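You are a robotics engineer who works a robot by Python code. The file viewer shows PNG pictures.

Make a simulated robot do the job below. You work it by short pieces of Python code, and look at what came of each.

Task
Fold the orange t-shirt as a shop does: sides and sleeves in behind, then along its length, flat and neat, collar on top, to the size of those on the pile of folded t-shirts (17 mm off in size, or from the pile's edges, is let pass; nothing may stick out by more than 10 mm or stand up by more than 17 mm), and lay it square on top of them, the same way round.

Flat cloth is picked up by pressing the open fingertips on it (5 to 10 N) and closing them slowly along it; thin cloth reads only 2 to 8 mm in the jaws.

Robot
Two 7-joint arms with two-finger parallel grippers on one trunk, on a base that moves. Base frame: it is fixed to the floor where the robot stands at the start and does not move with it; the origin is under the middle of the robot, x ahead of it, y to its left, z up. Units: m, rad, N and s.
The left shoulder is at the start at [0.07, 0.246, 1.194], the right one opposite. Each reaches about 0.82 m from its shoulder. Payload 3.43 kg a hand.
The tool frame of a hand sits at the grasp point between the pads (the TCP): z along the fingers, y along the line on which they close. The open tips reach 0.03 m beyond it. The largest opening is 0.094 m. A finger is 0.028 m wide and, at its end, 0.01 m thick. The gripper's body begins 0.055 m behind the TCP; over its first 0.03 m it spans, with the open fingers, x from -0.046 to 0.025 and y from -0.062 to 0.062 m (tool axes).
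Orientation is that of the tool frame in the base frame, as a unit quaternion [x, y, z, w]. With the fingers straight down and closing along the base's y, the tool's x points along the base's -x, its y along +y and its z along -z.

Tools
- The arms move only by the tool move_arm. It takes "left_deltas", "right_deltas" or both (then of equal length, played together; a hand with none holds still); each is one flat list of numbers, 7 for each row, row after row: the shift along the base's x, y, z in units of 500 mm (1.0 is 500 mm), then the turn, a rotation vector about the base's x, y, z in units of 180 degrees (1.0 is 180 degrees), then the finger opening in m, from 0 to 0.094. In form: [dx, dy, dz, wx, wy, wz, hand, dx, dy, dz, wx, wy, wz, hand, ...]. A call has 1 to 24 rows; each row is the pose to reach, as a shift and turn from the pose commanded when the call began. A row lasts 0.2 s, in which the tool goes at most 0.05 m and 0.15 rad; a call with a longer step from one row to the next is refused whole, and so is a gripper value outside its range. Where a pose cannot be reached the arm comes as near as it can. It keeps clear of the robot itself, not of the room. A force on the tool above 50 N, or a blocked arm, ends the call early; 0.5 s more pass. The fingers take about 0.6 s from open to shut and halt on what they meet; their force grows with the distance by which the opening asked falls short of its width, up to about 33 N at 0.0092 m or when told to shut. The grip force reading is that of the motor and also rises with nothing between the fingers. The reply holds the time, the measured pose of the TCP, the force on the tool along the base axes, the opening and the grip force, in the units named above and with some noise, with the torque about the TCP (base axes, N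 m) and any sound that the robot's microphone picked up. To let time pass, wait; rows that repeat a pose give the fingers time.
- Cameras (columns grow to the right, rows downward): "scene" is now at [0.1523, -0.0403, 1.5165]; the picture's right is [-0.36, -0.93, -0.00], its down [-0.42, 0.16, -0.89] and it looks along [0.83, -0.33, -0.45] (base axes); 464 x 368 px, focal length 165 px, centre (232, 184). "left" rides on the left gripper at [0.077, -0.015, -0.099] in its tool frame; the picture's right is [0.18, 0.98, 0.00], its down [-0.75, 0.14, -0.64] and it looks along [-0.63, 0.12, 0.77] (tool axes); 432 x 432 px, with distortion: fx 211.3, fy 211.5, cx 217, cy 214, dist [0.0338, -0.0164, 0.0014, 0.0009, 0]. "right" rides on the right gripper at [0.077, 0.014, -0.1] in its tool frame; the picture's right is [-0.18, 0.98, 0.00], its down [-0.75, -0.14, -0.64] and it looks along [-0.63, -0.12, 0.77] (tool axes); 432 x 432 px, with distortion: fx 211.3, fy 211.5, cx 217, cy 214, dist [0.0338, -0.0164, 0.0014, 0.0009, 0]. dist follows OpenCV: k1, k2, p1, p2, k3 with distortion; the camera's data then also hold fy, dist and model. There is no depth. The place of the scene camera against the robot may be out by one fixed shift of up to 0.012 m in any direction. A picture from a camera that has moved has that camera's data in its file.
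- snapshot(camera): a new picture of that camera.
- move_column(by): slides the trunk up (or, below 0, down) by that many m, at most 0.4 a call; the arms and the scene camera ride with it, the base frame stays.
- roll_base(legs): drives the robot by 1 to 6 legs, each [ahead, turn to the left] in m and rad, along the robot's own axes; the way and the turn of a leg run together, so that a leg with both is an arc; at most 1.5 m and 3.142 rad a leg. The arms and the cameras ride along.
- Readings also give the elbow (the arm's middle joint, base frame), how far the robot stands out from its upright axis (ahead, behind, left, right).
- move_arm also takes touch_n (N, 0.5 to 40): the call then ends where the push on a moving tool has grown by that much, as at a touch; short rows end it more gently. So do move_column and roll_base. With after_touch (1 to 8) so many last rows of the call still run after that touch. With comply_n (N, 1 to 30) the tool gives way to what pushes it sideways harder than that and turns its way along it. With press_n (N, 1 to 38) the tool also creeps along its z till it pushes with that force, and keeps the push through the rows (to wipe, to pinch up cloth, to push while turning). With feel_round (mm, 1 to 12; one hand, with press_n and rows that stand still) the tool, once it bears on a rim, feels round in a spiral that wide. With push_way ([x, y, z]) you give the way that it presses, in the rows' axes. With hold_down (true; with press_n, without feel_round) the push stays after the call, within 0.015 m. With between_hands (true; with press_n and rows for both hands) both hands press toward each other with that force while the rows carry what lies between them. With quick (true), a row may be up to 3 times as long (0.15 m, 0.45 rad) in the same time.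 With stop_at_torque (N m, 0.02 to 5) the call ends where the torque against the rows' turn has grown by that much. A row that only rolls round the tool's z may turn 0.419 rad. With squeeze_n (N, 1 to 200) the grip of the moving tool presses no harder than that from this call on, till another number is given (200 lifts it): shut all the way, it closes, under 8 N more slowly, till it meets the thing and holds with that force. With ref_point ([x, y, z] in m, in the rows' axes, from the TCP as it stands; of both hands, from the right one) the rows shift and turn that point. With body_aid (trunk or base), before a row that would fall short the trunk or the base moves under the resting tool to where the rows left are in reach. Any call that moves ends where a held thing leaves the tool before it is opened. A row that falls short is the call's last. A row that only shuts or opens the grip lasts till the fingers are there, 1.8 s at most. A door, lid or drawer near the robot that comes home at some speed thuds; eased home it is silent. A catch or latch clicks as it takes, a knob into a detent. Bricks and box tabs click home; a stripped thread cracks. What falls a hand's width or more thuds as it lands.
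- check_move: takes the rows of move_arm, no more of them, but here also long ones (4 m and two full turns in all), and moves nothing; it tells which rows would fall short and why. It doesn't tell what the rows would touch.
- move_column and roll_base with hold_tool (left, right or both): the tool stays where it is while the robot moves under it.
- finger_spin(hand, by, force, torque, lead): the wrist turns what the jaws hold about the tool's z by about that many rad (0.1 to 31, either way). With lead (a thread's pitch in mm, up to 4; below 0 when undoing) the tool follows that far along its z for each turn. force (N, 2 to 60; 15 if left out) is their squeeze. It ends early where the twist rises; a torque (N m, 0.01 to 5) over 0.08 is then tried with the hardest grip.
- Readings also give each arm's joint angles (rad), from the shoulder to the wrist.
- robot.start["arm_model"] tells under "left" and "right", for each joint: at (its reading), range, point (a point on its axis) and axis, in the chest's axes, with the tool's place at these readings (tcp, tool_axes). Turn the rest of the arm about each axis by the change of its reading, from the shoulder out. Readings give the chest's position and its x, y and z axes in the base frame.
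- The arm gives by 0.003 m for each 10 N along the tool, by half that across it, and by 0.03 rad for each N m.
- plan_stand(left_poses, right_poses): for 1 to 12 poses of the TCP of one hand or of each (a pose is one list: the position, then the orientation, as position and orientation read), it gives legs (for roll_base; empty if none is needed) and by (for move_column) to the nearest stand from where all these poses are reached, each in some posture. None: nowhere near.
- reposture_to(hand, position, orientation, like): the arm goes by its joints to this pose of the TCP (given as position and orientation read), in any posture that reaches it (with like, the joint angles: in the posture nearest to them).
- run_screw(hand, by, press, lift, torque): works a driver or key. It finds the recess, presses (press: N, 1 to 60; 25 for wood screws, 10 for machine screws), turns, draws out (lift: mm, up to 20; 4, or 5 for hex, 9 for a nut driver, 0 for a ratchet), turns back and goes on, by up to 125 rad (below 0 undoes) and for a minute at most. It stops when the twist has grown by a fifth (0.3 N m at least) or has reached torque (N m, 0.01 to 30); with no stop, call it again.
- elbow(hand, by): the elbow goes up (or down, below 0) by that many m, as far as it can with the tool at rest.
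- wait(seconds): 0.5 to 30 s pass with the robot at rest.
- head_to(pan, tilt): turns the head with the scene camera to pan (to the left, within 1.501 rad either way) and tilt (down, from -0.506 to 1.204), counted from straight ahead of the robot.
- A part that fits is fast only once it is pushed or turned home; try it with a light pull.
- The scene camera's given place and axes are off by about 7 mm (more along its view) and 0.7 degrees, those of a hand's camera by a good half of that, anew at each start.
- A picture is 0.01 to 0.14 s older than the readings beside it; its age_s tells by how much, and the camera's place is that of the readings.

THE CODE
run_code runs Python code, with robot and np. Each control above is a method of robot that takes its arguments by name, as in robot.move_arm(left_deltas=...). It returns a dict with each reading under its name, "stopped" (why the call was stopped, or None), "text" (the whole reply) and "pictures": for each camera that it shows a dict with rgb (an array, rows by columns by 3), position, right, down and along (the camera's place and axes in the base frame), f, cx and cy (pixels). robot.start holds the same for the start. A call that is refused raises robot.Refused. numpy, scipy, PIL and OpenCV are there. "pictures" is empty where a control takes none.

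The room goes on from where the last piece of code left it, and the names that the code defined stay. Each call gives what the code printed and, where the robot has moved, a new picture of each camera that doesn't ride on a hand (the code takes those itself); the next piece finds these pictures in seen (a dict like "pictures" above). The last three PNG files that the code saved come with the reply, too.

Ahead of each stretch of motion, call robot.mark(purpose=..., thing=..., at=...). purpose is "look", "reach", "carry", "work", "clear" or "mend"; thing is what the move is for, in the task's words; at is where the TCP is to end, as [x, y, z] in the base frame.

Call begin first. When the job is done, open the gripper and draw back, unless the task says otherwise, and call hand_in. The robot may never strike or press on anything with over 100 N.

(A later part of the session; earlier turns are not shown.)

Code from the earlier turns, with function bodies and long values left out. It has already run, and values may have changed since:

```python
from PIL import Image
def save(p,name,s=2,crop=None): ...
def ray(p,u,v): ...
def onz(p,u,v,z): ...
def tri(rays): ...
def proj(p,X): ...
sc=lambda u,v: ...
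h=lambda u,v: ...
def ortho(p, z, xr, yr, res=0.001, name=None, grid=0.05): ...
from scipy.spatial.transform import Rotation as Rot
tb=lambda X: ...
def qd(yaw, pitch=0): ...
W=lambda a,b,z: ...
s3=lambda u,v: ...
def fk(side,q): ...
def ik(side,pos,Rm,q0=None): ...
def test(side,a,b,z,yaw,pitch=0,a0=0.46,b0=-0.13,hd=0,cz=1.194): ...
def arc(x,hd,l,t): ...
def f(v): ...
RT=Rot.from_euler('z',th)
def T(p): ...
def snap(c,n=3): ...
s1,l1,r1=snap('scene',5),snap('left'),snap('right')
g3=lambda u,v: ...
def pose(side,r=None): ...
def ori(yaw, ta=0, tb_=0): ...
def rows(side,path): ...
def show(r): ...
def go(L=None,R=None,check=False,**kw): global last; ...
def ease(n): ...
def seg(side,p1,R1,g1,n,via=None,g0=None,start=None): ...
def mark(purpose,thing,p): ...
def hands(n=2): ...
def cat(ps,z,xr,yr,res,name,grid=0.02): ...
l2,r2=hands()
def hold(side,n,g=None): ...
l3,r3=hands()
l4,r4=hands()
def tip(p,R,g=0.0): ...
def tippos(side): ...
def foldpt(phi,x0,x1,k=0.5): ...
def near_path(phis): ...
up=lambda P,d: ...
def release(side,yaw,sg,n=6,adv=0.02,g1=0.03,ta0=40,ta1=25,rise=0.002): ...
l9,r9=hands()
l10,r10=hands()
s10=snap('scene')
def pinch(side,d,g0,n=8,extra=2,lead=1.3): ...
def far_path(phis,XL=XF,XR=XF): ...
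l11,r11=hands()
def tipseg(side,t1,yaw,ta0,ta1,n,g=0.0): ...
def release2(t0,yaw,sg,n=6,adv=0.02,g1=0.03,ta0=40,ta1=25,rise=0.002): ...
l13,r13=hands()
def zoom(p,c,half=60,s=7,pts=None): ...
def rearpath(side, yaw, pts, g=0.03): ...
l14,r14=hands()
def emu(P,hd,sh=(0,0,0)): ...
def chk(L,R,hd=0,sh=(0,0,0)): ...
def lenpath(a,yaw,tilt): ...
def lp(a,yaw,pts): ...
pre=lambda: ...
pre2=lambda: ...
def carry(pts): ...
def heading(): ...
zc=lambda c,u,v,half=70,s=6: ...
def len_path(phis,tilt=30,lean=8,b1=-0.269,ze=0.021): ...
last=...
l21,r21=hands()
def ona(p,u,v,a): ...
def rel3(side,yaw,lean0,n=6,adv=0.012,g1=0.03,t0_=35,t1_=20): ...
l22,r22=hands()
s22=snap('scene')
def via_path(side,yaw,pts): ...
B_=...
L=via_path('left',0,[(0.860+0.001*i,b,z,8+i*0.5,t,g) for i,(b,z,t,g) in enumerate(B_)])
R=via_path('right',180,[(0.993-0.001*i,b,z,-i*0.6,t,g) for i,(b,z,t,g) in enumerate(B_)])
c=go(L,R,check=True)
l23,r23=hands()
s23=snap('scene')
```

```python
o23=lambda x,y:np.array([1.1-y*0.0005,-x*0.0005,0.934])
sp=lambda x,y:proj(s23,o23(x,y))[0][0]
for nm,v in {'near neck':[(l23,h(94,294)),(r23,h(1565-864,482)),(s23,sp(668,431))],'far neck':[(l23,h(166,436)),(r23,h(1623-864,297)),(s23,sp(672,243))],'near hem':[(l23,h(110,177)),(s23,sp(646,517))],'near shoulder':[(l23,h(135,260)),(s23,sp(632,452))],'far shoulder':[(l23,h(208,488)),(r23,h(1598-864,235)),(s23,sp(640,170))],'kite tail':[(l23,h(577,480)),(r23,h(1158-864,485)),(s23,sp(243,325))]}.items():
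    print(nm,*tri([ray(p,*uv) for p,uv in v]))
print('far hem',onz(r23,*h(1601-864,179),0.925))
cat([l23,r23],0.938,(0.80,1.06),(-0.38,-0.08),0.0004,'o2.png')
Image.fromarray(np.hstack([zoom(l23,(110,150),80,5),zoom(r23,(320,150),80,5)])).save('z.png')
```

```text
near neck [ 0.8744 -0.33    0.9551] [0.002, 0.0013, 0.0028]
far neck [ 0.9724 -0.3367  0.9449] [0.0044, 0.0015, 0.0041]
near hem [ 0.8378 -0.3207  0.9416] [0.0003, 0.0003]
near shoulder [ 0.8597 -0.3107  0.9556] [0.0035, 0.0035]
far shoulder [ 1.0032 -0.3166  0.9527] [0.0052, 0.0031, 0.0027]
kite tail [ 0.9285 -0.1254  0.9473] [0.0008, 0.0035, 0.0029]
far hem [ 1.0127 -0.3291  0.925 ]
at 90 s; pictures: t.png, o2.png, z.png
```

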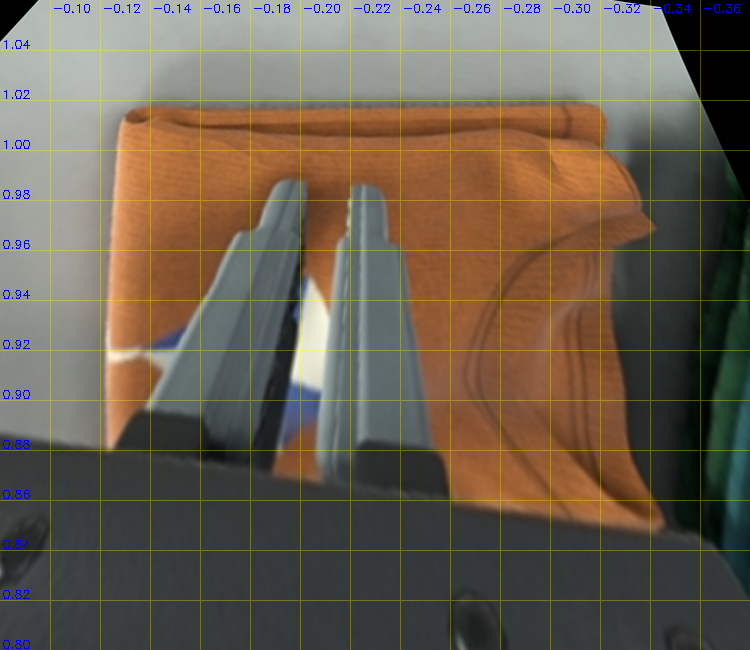

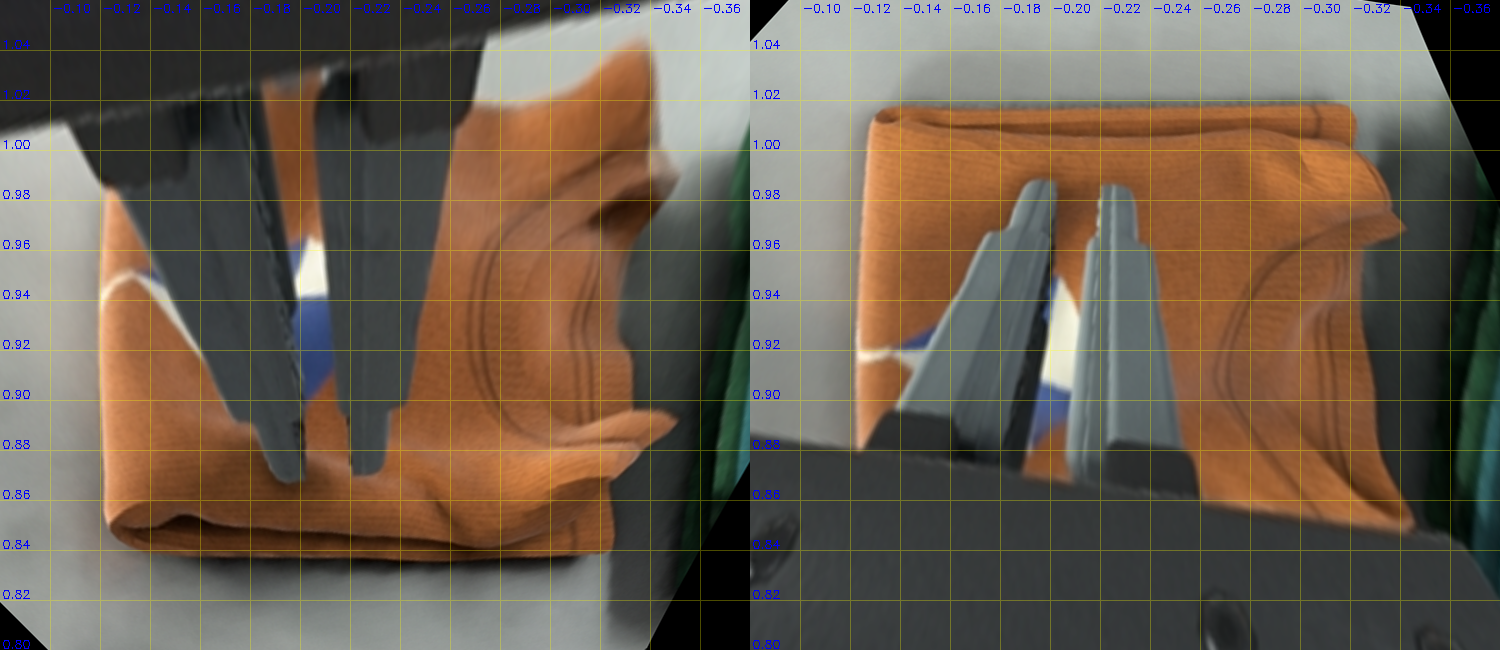

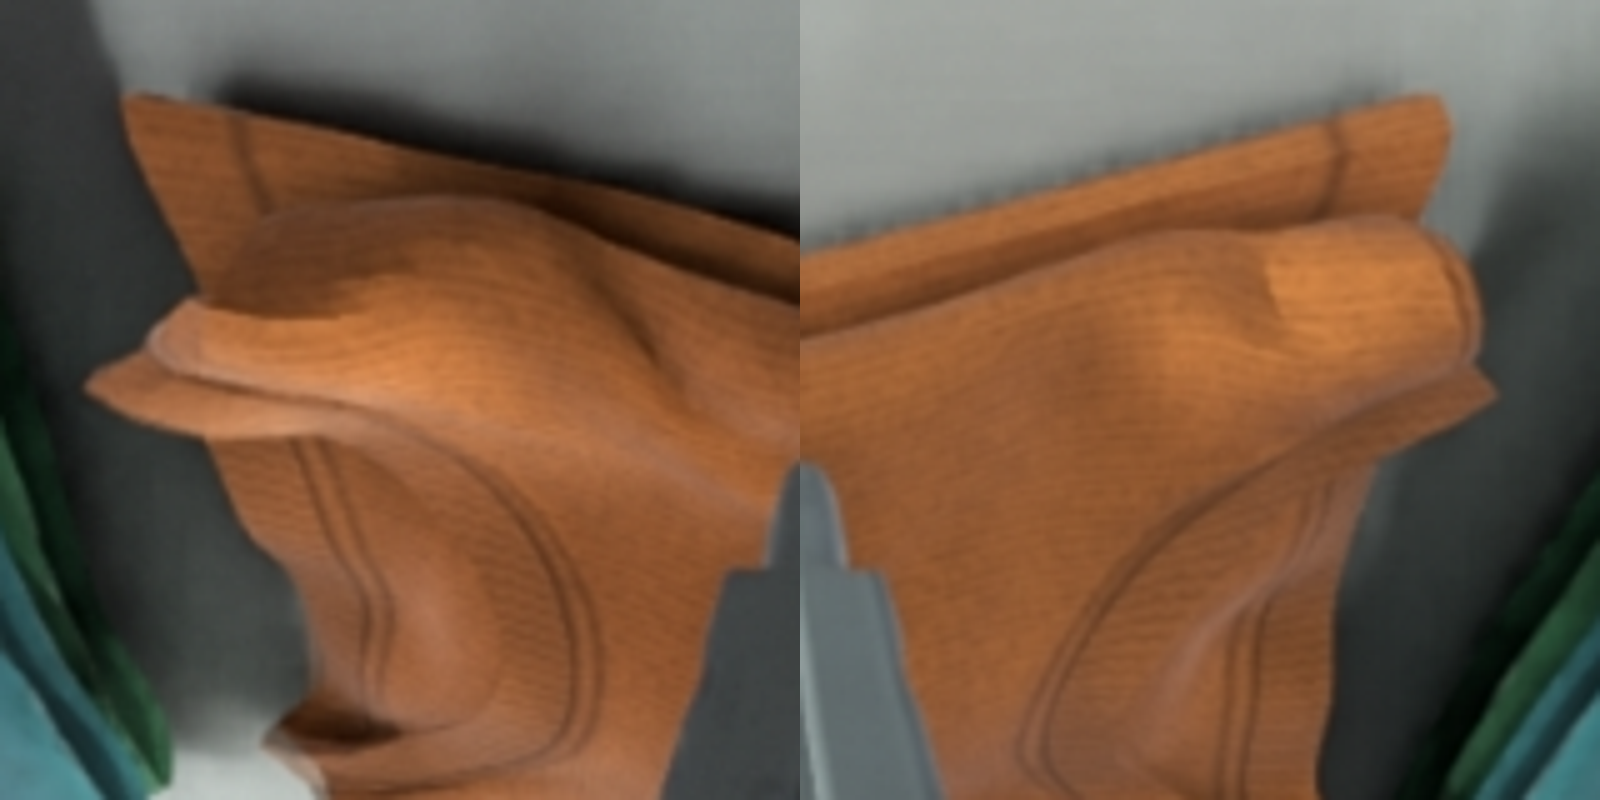

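```python
G=0.056
PB=[(-0.222,0.968,0.022,0.0),(-0.247,0.972,0.036,0.2),(-0.268,0.970,0.048,0.4),(-0.279,0.962,G,0.55),(-0.281,0.950,G,0.7),(-0.281,0.940,G,0.9),(-0.281,0.934,G,1.0)]
L=[tip((0.868-0.006*max(0,(u-0.55)/0.45),b,z),ori(0,10*(1-u),-6*max(0,1-2*u)),g) for b,z,g,u in PB]
R=[tip((0.987+0.006*max(0,(u-0.55)/0.45),b,z),ori(180,-3*(1-u),-6*max(0,1-2*u)),g) for b,z,g,u in PB]
c=go(L,R,check=True)
if 'every row' in c['text']:
    mark('reach','orange t-shirt (folded, at the shoulders)',(0.862,-0.281,0.958))
    go(L,R)
    go(hold('left',7,G),hold('right',7,G),press_n=8)
l24,r24=hands();s24=snap('scene');ortho(s24,0.934,(0.78,1.1),(-0.4,0.0),0.0005,'o1.png',0.02);
```

```text
every row is in reach
t 91.5 stopped None
left [ 0.862  -0.2808  0.9636] z [-0.002  0.002 -1.   ] y [-0.003  1.     0.002] F [0.1 0.3 2. ] Tq [-0.05 -0.05 -0.01] open 0.0557 grip 0.1 
    q [1.494, 0.087, 1.532, 1.63, -1.059, -1.857, 2.281] elb [0.872 0.055 1.17 ]
right [ 0.9928 -0.2804  0.9644] z [ 0.004 -0.001 -1.   ] y [ 0.004 -1.     0.001] F [0.3 0.1 1.6] Tq [0.02 0.01 0.02] open 0.056 grip 0.1 
    q [1.321, 0.454, 1.778, 1.541, -1.119, -2.037, -1.553] elb [ 0.765 -0.526  1.132]
chest [ 0.4816 -0.1346  1.1931]
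["left joints allow a turn about the tool's z of: [5.76, -1.396]", "right joints allow a turn about the tool's z of: [5.585, -1.571]"]
t 93.3 stopped None
left [ 0.8623 -0.2808  0.9586] z [-0.001  0.004 -1.   ] y [-0.003  1.     0.004] F [1.6 0.5 4.5] Tq [ 0.01 -0.04 -0.03] open 0.0557 grip 0.1 
    q [1.487, 0.086, 1.524, 1.627, -1.072, -1.847, 2.272] elb [0.873 0.054 1.168]
right [ 0.9927 -0.2799  0.9592] z [ 0.004 -0.001 -1.   ] y [ 0.004 -1.     0.001] F [-0.2 -0.8  6.3] Tq [ 0.09 -0.08  0.03] open 0.056 grip 0.0 
    q [1.312, 0.454, 1.775, 1.538, -1.136, -2.023, -1.564] elb [ 0.765 -0.526  1.129]
chest [ 0.481  -0.1342  1.1932]
["left joints allow a turn about the tool's z of: [5.585, -1.396]", "right joints allow a turn about the tool's z of: [5.585, -1.571]"]
at 93 s; pictures: scene, h.png, o1.png
```

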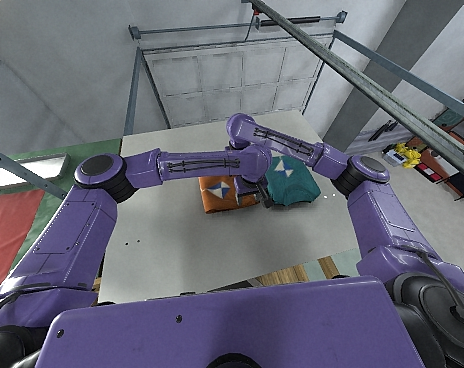

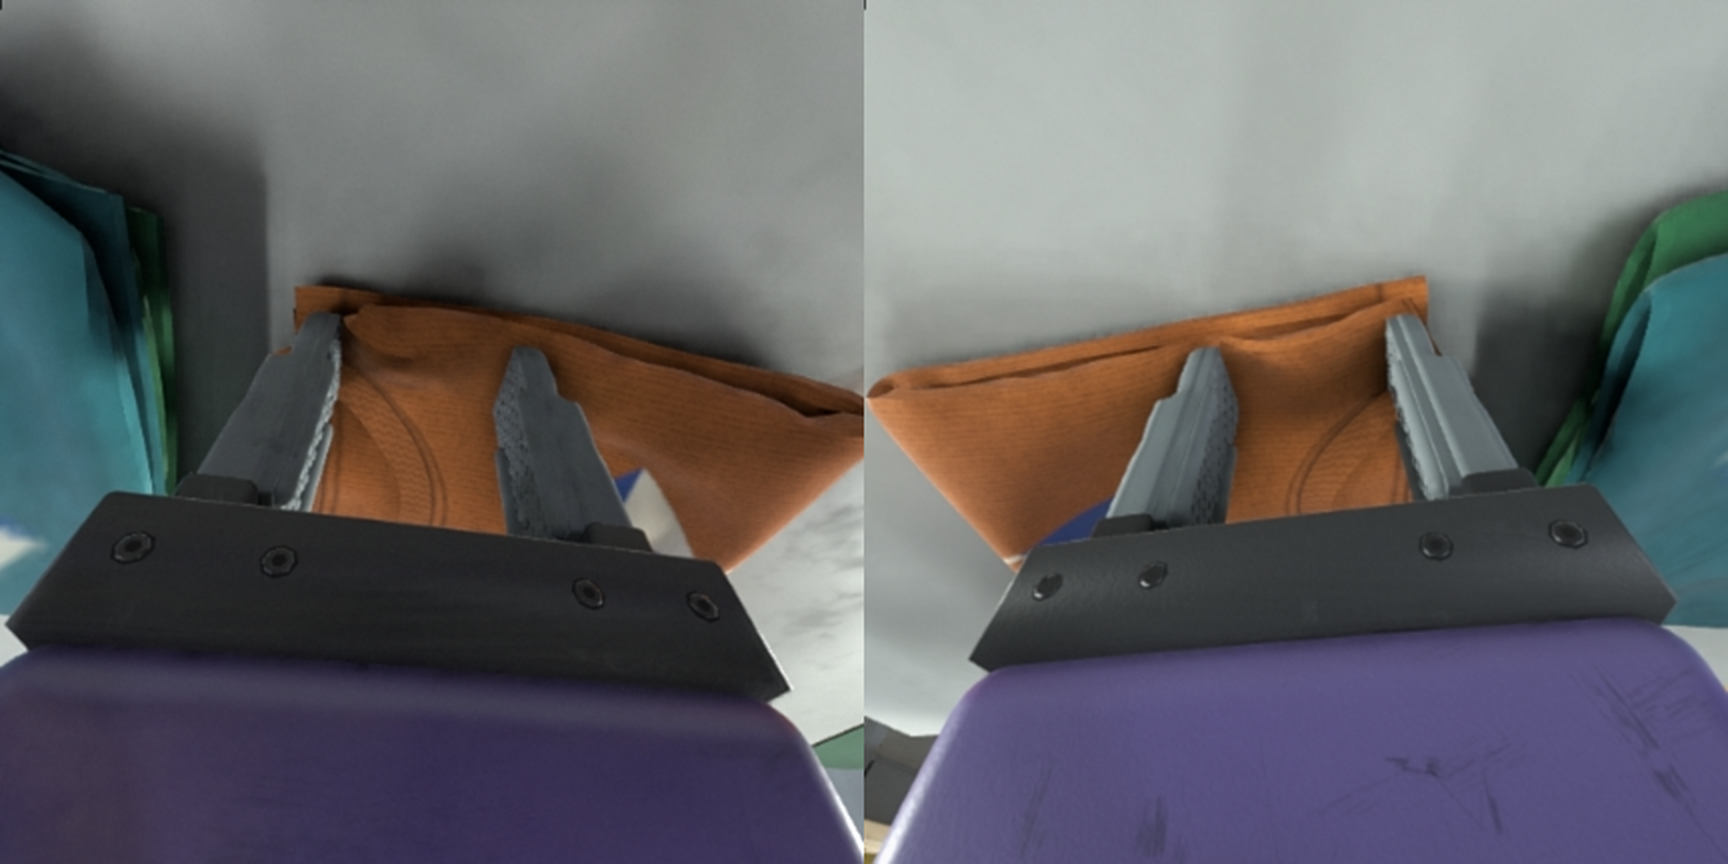

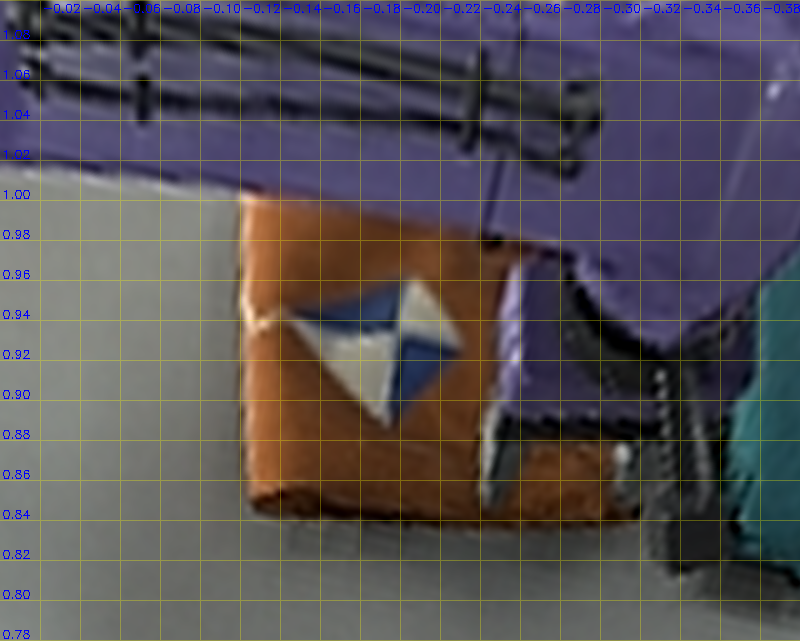

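```python
mark('work','orange t-shirt (pinch the folded shirt)',(0.862,-0.259,0.958))
def pinch2(side,d,g0,g1,n,pre=2):
    p,R=pose(side);d=np.array(d,float);out=[(p,R,g0)]*pre
    for i in range(1,n+1): out.append((p+d*min(1,(i+1.0)/n),R,g0+(g1-g0)*i/n))
    return out+[(p+d,R,g1/2)]+[(p+d,R,0.0)]*2
bi2=[tippos(s)[1]+last[s+'_opening']/2 for s in('left','right')];print(bi2)
go(pinch2('left',(0,0.0225,0),G,0.011,10),pinch2('right',(0,0.0225,0),G,0.011,10),press_n=8,squeeze_n=18)
l25,r25=hands()
Image.fromarray(np.hstack([zoom(l25,(216,170),60,7),zoom(r25,(216,170),60,7)])).save('z.png')
```

```text
[np.float64(-0.2528728734567705), np.float64(-0.2519797114680495)]
t 97.0 stopped None
left [ 0.861  -0.2594  0.9596] z [ 0.001 -0.004 -1.   ] y [-0.003  1.    -0.004] F [ 1.5 -1.5  7.9] Tq [-0.11 -0.13 -0.01] open 0.0137 grip 15.1 
    q [1.503, 0.166, 1.51, 1.716, -1.073, -1.82, 2.269] elb [0.875 0.077 1.172]
right [ 0.9922 -0.2587  0.9595] z [ 0.003 -0.004 -1.   ] y [ 0.004 -1.     0.004] F [-2.  -2.7  8.1] Tq [0.07 0.05 0.03] open 0.0118 grip 15.9 
    q [1.333, 0.396, 1.747, 1.508, -1.131, -2.009, -1.538] elb [ 0.773 -0.511  1.133]
chest [ 0.48   -0.1347  1.1931]
["left joints allow a turn about the tool's z of: [5.76, -1.396]", "right joints allow a turn about the tool's z of: [5.585, -1.571]"]
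at 97 s; pictures: scene, h.png, z.png
```

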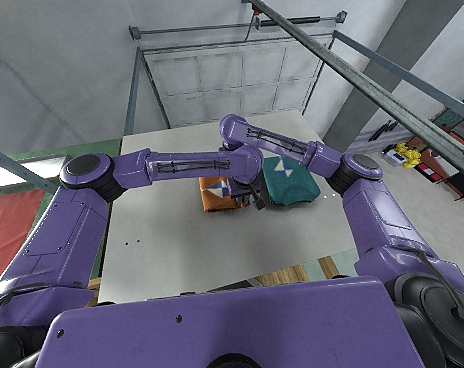

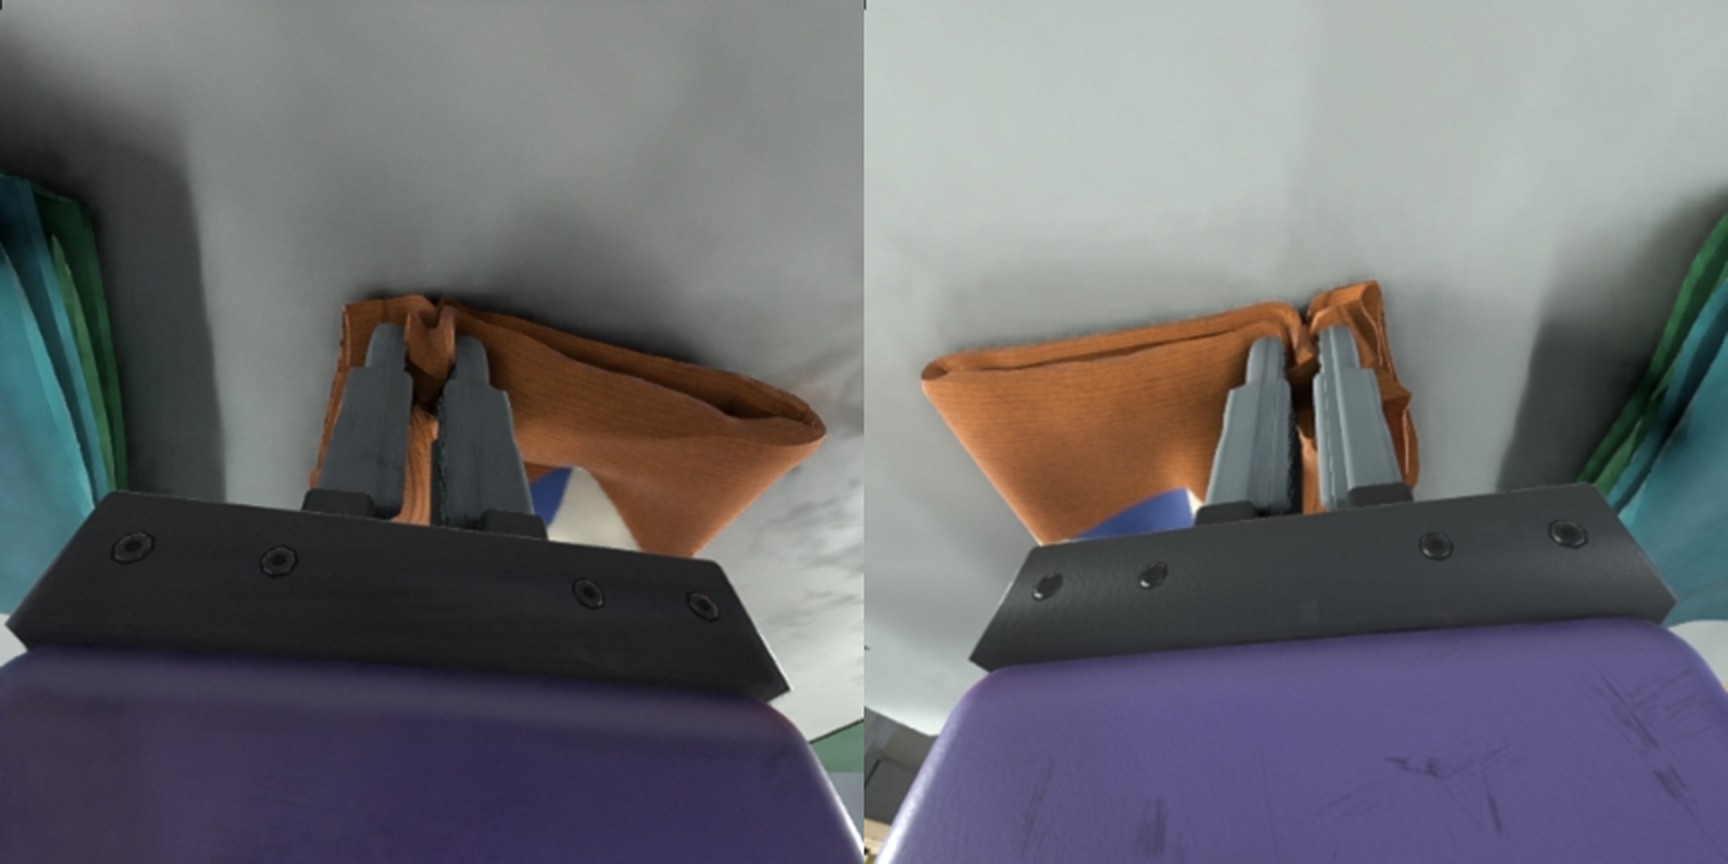

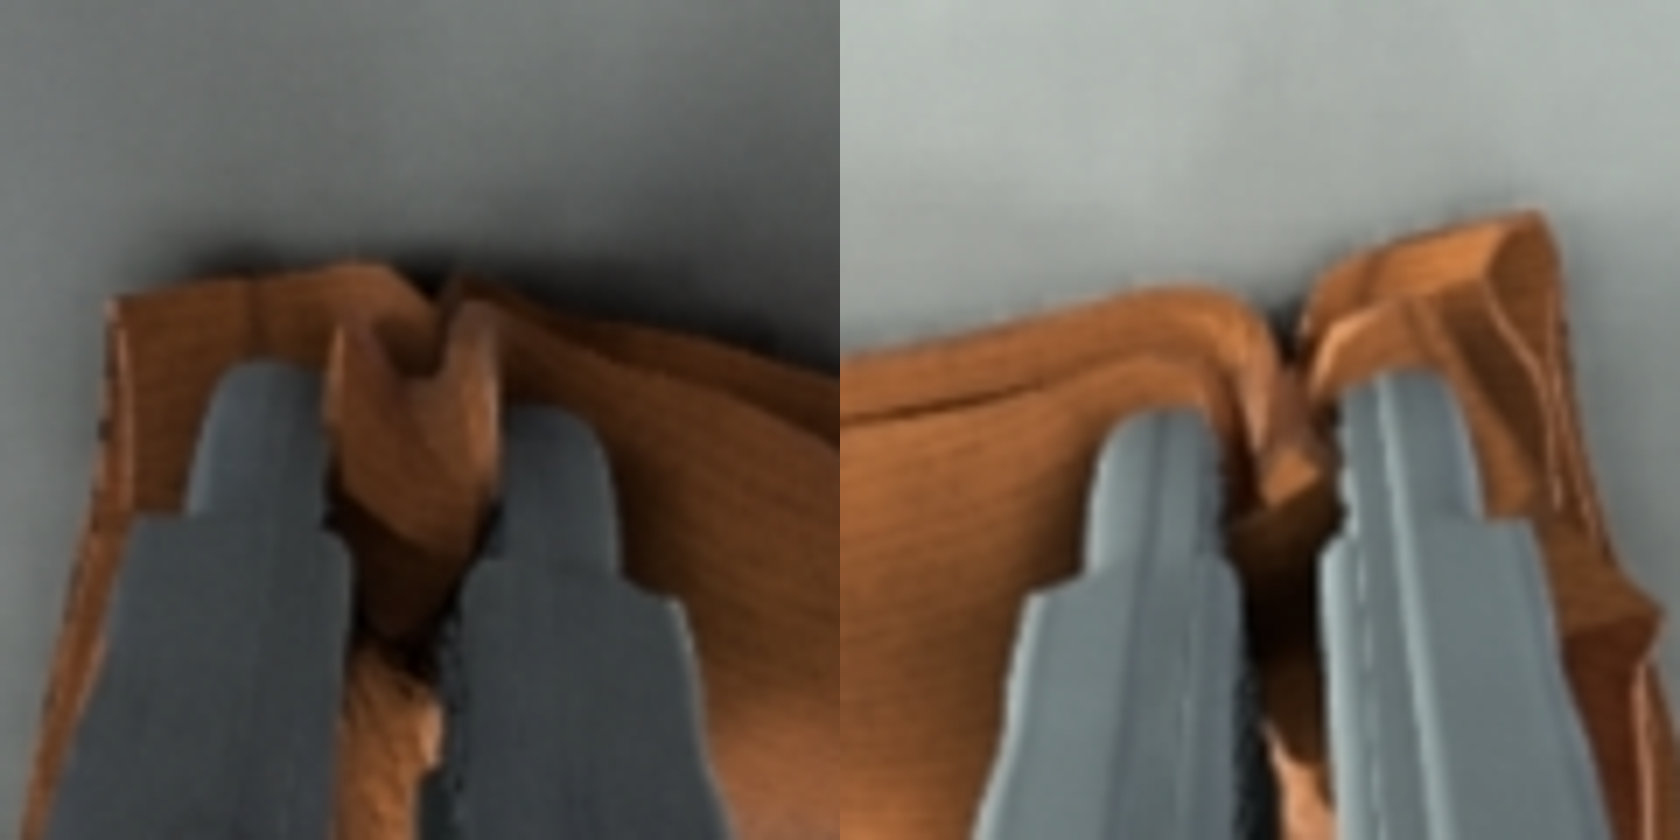

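```python
hr=lambda u,v:h(u-864,v)
for nm,v in {'teal hem near-left':[(l24,h(124,196)),(r4,hr(1194,251)),(r2,hr(1186,233)),(l22,h(110,241))],
 'teal shoulder left':[(l24,h(85,236)),(l22,h(97,298)),(r3,hr(1110,272))],
 'teal neck left':[(r2,hr(1210,38)),(r3,hr(1161,10)),(s1,g3(885,576))],
 'teal far-left':[(r9,hr(1020,243)),(r10,hr(1513,150)),(r13,hr(1122,204)),(r14,hr(932,268)),(r11,hr(1278,177))],
 'green near-left':[(l24,h(160,212)),(l25,h(88,205))]}.items():
    print(nm,*tri([ray(p,*uv) for p,uv in v]))
s25=snap('scene',5)
cat([s10,s25,r1],0.952,(0.76,1.06),(-0.58,-0.32),0.0005,'p.png')
print(s25['position'],s10['position'],r1['position'])
```

```text
teal hem near-left [ 0.8179 -0.3604  0.9492] [0.0019, 0.0011, 0.0006, 0.0016]
teal shoulder left [ 0.8233 -0.3632  0.9604] [0.0024, 0.0015, 0.0028]
teal neck left [ 0.7975 -0.3995  0.9471] [0.0003, 0.0009, 0.0012]
teal far-left [ 1.0099 -0.3703  0.9535] [0.0005, 0.0005, 0.0003, 0.0005, 0.0003]
green near-left [ 0.8322 -0.3681  0.9194] [0.0006, 0.0006]
[ 0.6073 -0.1613  1.4637] [ 0.6098 -0.143   1.4649] [ 0.6423 -0.5186  1.264 ]
at 97 s; pictures: t.png, p.png
```

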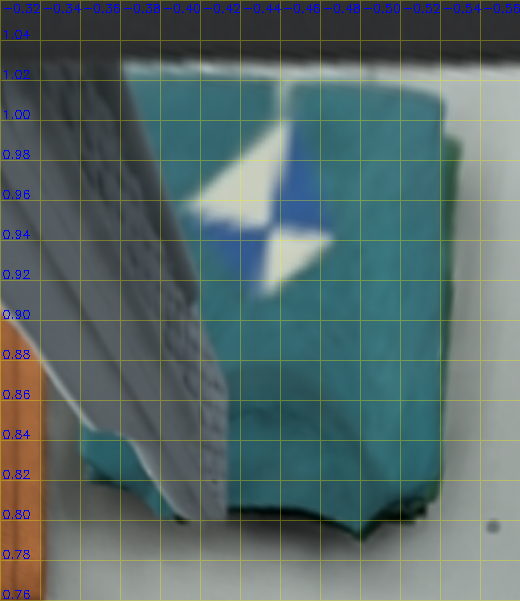

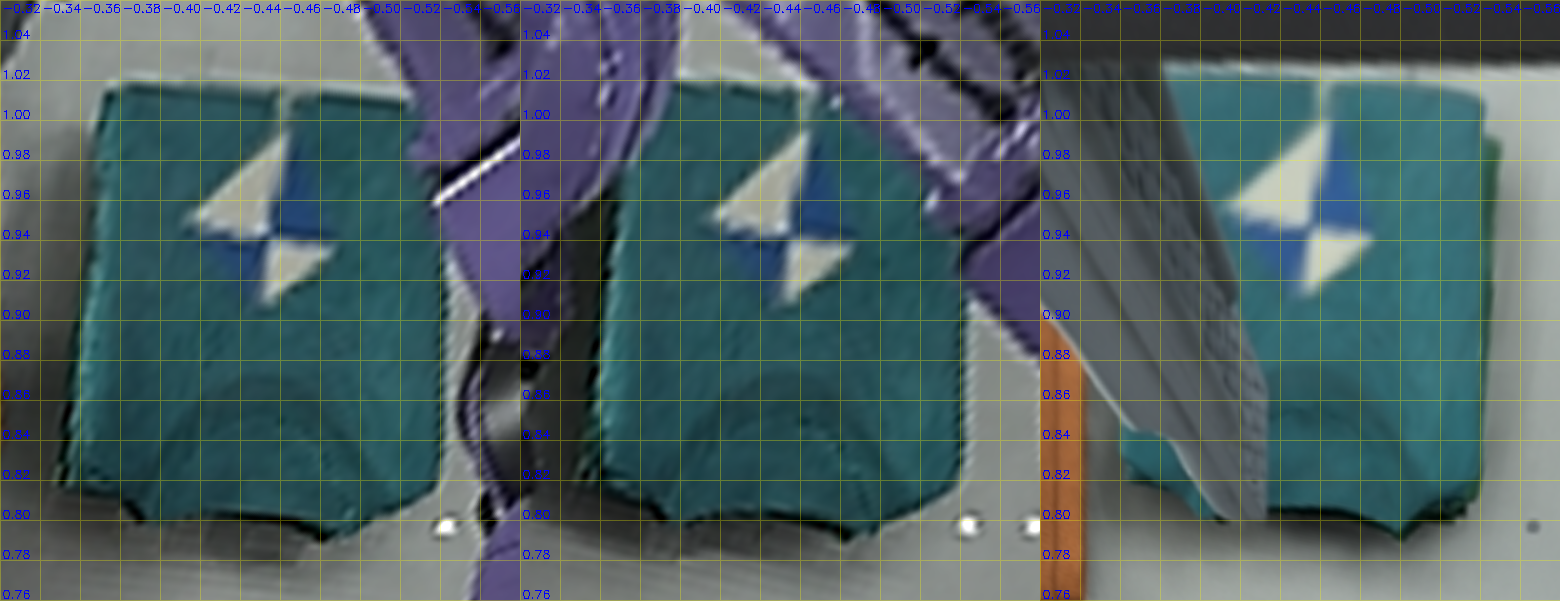

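```python
tl,tr=tippos('left'),tippos('right');print(tl,tr)
HW=(tr[0]-tl[0])/2
def pair(c,yw,t,g=0.0,lean=0):
    # c: midpoint of the tips; yw: turn of the packet; t>0: fingers point toward the closed end
    Z=Rot.from_euler('z',np.radians(yw));d=Z.apply([HW,0,0]);c=np.array(c,float)
    return tip(c-d,Z*ori(0,lean,t),g),tip(c+d,Z*ori(180,-lean*0.3,t),g)
def pairs(pts):
    P=[pair(*p) for p in pts];return [p[0] for p in P],[p[1] for p in P]
am=(tl[0]+tr[0])/2
lift=[((am,-0.259+0.105*(1-np.cos(u)) ,0.93+0.135*np.sin(u)*(0.75+0.25*np.sin(u))),0,10*u/1.57) for u in ease(7)*np.pi/2]
lift+= [((am,-0.16,1.095),0,10),((am,-0.172,1.12),0,10)]
L,R=pairs(lift);print('lift',chk(L,R))
C0=RT.inv().apply(last['chest position']);C0[2]=0;H=heading();print(H)
for hd in (-8,-14,-19,-24):
    d=hd-H;Z=Rot.from_euler('z',np.radians(d));c=C0+Z.apply(np.array([am,-0.172,1.12])-C0)
    pts=[(c,d,10)]+[(c+(np.array([0.985,-0.456,1.125])-c)*s,d+(-93-d)*s,10+15*s) for s in (0.25,0.5,0.75,1)]+[((0.96,-0.455,1.08),-93,25),((0.91,-0.453,1.03),-93,20),((0.877,-0.4515,0.965),-93,0),((0.85,-0.45,0.965),-93,0),((0.85,-0.45,1.05),-93,0)]
    L,R=pairs(pts);print(hd,chk(L,R,d).replace('; with body_aid the robot looks for a place from which the rows are in reach',''))
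```

```text
[ 0.8611 -0.2595  0.9296] [ 0.9923 -0.2588  0.9295]
lift every row is in reach
-8.177522121676121
-8 every row is in reach
-14 every row is in reach
-19 every row is in reach
-24 every row is in reach
at 97 s; pictures: scene
```

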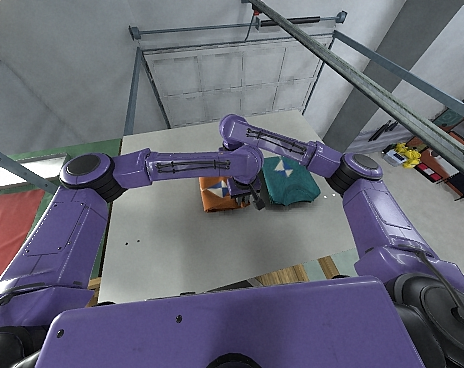

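```python
L,R=pairs(lift[:3])
mark('carry','orange t-shirt (folded)',(0.877,-0.385,0.995))
go(L,R)
l26,r26=hands();s26=snap('scene');save(s26,'s.png',6,(160,130,340,240))
```

```text
t 98.5 stopped None
left [ 0.8618 -0.2384  1.0295] z [-0.004  0.072 -0.997] y [-0.002  0.997  0.072] F [ 0.2  0.4 -0.1] Tq [-0.07 -0.05 -0.02] open 0.0118 grip 16.1 
    q [1.677, 0.187, 1.543, 1.744, -0.806, -1.979, 2.349] elb [0.875 0.083 1.225]
right [ 0.9931 -0.2393  1.0296] z [-0.002  0.073 -0.997] y [-0.004 -0.997 -0.073] F [ 0.1 -0.2 -0.4] Tq [0.   0.09 0.03] open 0.011 grip 16.6 
    q [1.445, 0.379, 1.798, 1.506, -0.955, -2.073, -1.47] elb [ 0.78  -0.507  1.166]
chest [ 0.4816 -0.1344  1.1946]
["left joints allow a turn about the tool's z of: [5.934, -1.571]", "right joints allow a turn about the tool's z of: [5.585, -1.92]"]
at 99 s; pictures: scene, h.png, s.png
```

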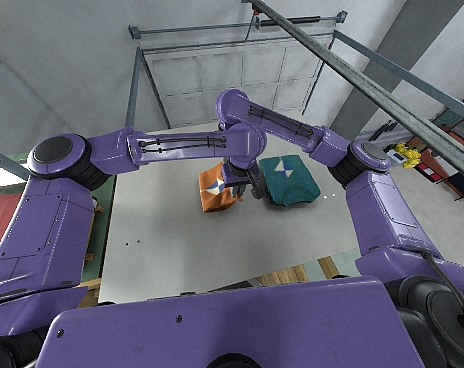

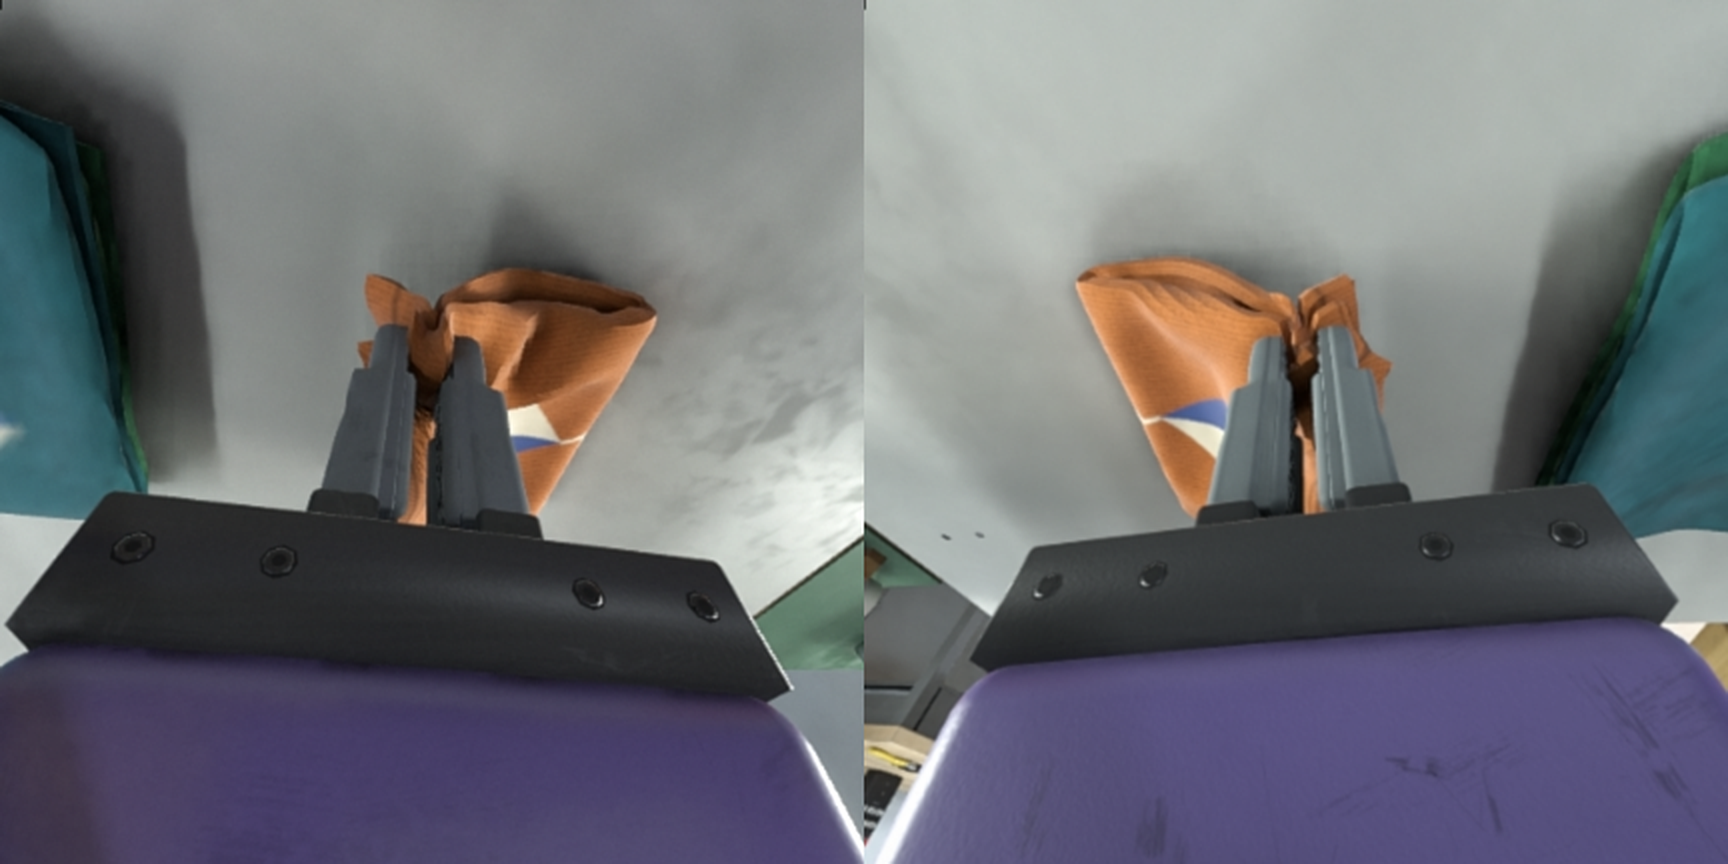

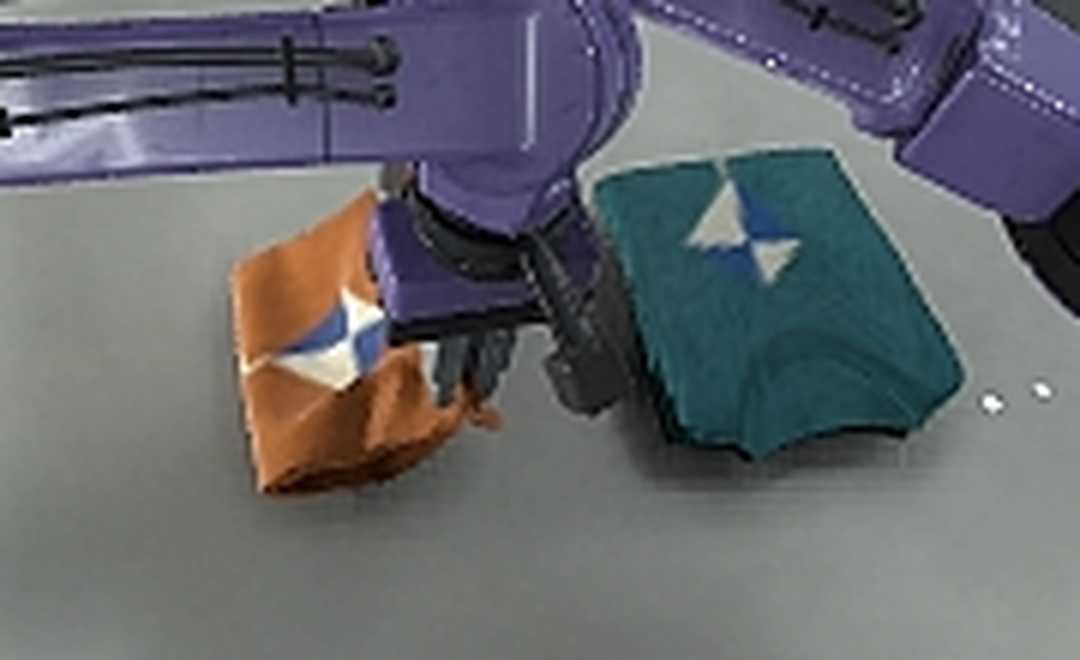

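```python
from scipy.interpolate import PchipInterpolator
c0=(tippos('left')+tippos('right'))/2
K=np.array([[0,*c0,0,4],[0.12,am,-0.222,1.05,0,8],[0.26,am+0.001,-0.222,1.098,-4,11],[0.42,0.935,-0.258,1.124,-20,14],[0.62,0.952,-0.34,1.13,-50,19],[0.82,0.970,-0.42,1.128,-79,23],[1,0.978,-0.4555,1.115,-93,25]])
F=PchipInterpolator(K[:,0],K[:,1:])
pts=[(v[:3],v[3],v[4]) for v in F(np.arange(1,21)/20)]
L,R=pairs(pts)
c=go(L,R,check=True)
if 'every row' in c['text']:
    mark('carry','orange t-shirt (folded)',(0.877,-0.385,0.995))
    go(L,R)
l27,r27=hands();s27=snap('scene');save(s27,'s.png',6,(210,110,390,240))
```

```text
every row is in reach
t 103.5 stopped None
left [ 0.9692 -0.3902  1.1421] z [ 0.425 -0.023 -0.905] y [ 0.903 -0.048  0.426] F [-0.2  0.5 -1.4] Tq [-0.14 -0.04  0.05] open 0.0099 grip 16.4 
    q [1.686, -0.37, 1.854, 0.935, -1.319, -2.15, 0.487] elb [ 0.822 -0.066  1.231]
right [ 0.962  -0.5203  1.1416] z [ 0.423 -0.026 -0.906] y [-0.904  0.045 -0.424] F [ 0.8  0.7 -0.2] Tq [-0.03  0.14  0.03] open 0.0091 grip 16.5 
    q [1.686, 1.232, 1.789, 1.932, -1.101, -1.822, -0.393] elb [ 0.599 -0.666  1.214]
chest [ 0.4818 -0.1349  1.1928]
["left joints allow a turn about the tool's z of: [3.491, -2.618]", "right joints allow a turn about the tool's z of: [3.491, -2.618]"]
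at 104 s; pictures: scene, h.png, s.png
```

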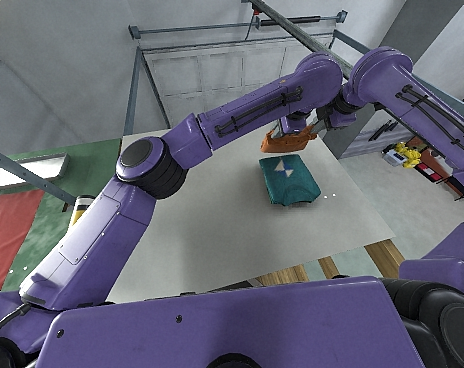

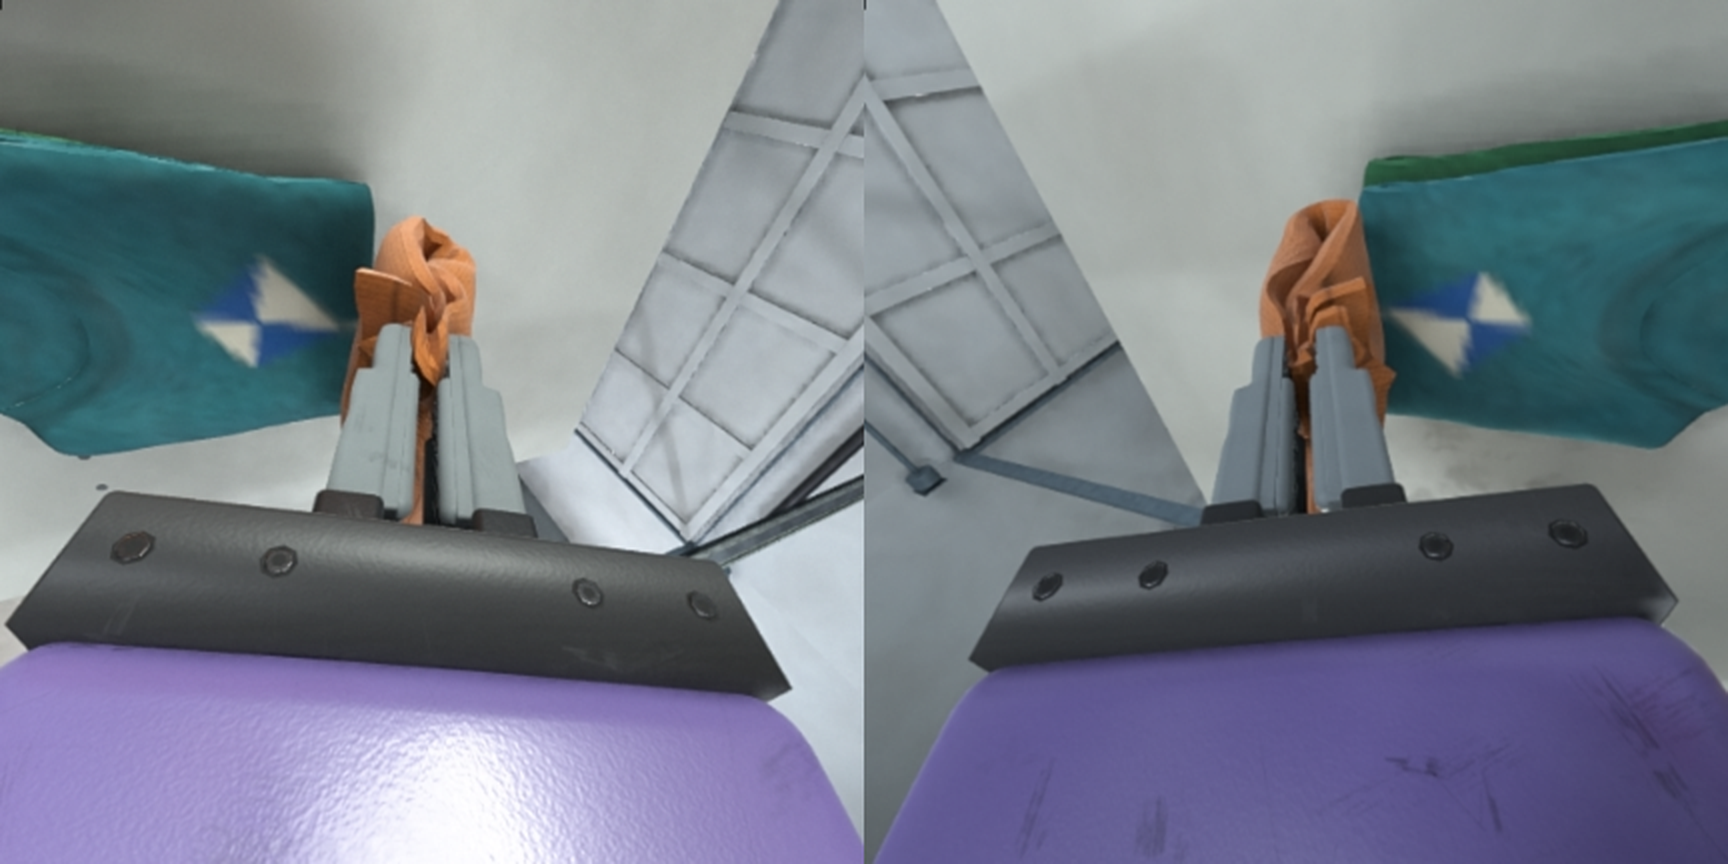

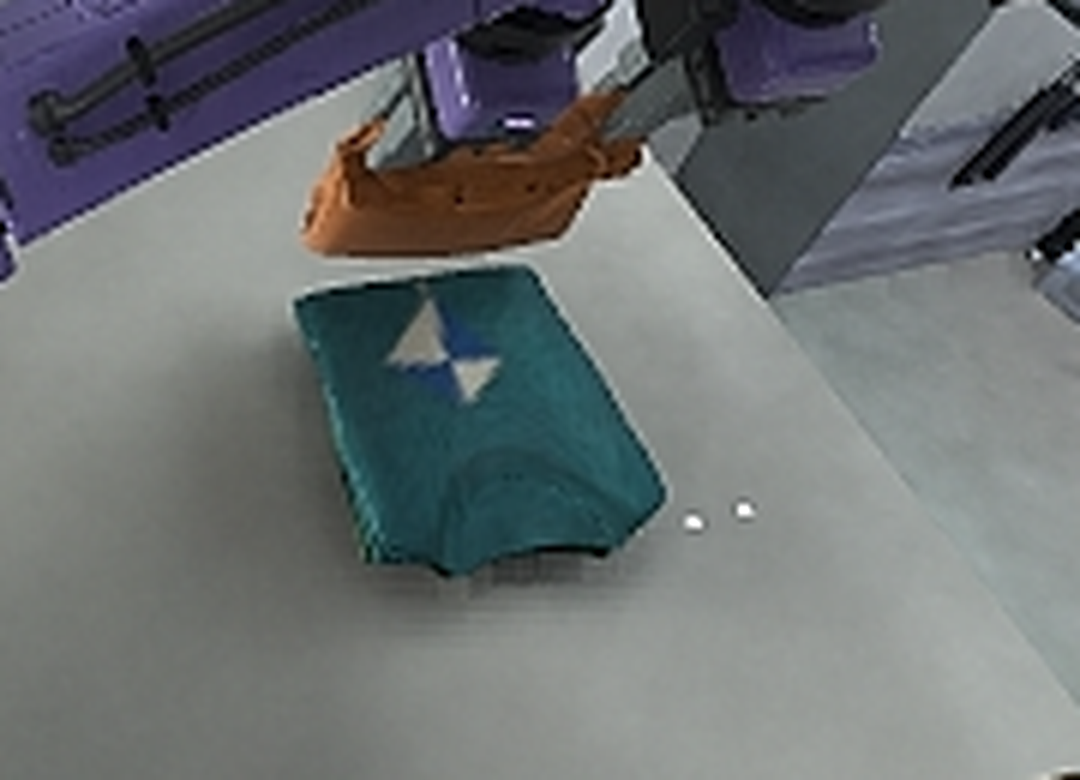

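```python
g6=lambda u,v:(210+u/6-.5,110+v/6-.5)
print('left low',tri([ray(l27,*h(420,217)),ray(s27,*g6(306,238))]))
print('right low',tri([ray(r27,*hr(1335,200)),ray(s27,*g6(563,236))]))
print('pile far right',tri([ray(r27,*hr(1364,190)),ray(s27,*g6(533,267)),ray(r1,*h(476,500))]))
print('pile far left',tri([ray(l27,*h(369,186)),ray(s27,*g6(295,300)),ray(r9,*hr(1020,243))]))
print('logo',tri([ray(l27,*h(259,323)),ray(r27,*hr(1470,320)),ray(s27,*g6(449,360))]))
print('sh right',tri([ray(l27,*h(75,455)),ray(s27,*g6(665,492)),ray(r1,*h(451,345))]))
print('sh left',tri([ray(r27,*hr(1660,446)),ray(l22,*h(97,298)),ray(r3,*hr(1110,272))]))
cat([l27,r27],0.955,(0.76,1.06),(-0.58,-0.32),0.0005,'p.png')
```

```text
left low (array([ 1.0221, -0.3747,  1.0041]), [0.0009, 0.0009])
right low (array([ 1.0015, -0.5473,  0.9894]), [0.0046, 0.0046])
pile far right (array([ 1.0017, -0.5408,  0.9569]), [0.0007, 0.001, 0.0012])
pile far left (array([ 1.009 , -0.371 ,  0.9577]), [0.0005, 0.0017, 0.0021])
logo (array([ 0.9409, -0.4543,  0.9535]), [0.0019, 0.0009, 0.0017])
sh right (array([ 0.8157, -0.5375,  0.9541]), [0.0015, 0.0035, 0.0036])
sh left (array([ 0.8247, -0.364 ,  0.956 ]), [0.0015, 0.0024, 0.0032])
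at 104 s; pictures: t.png, p.png
```

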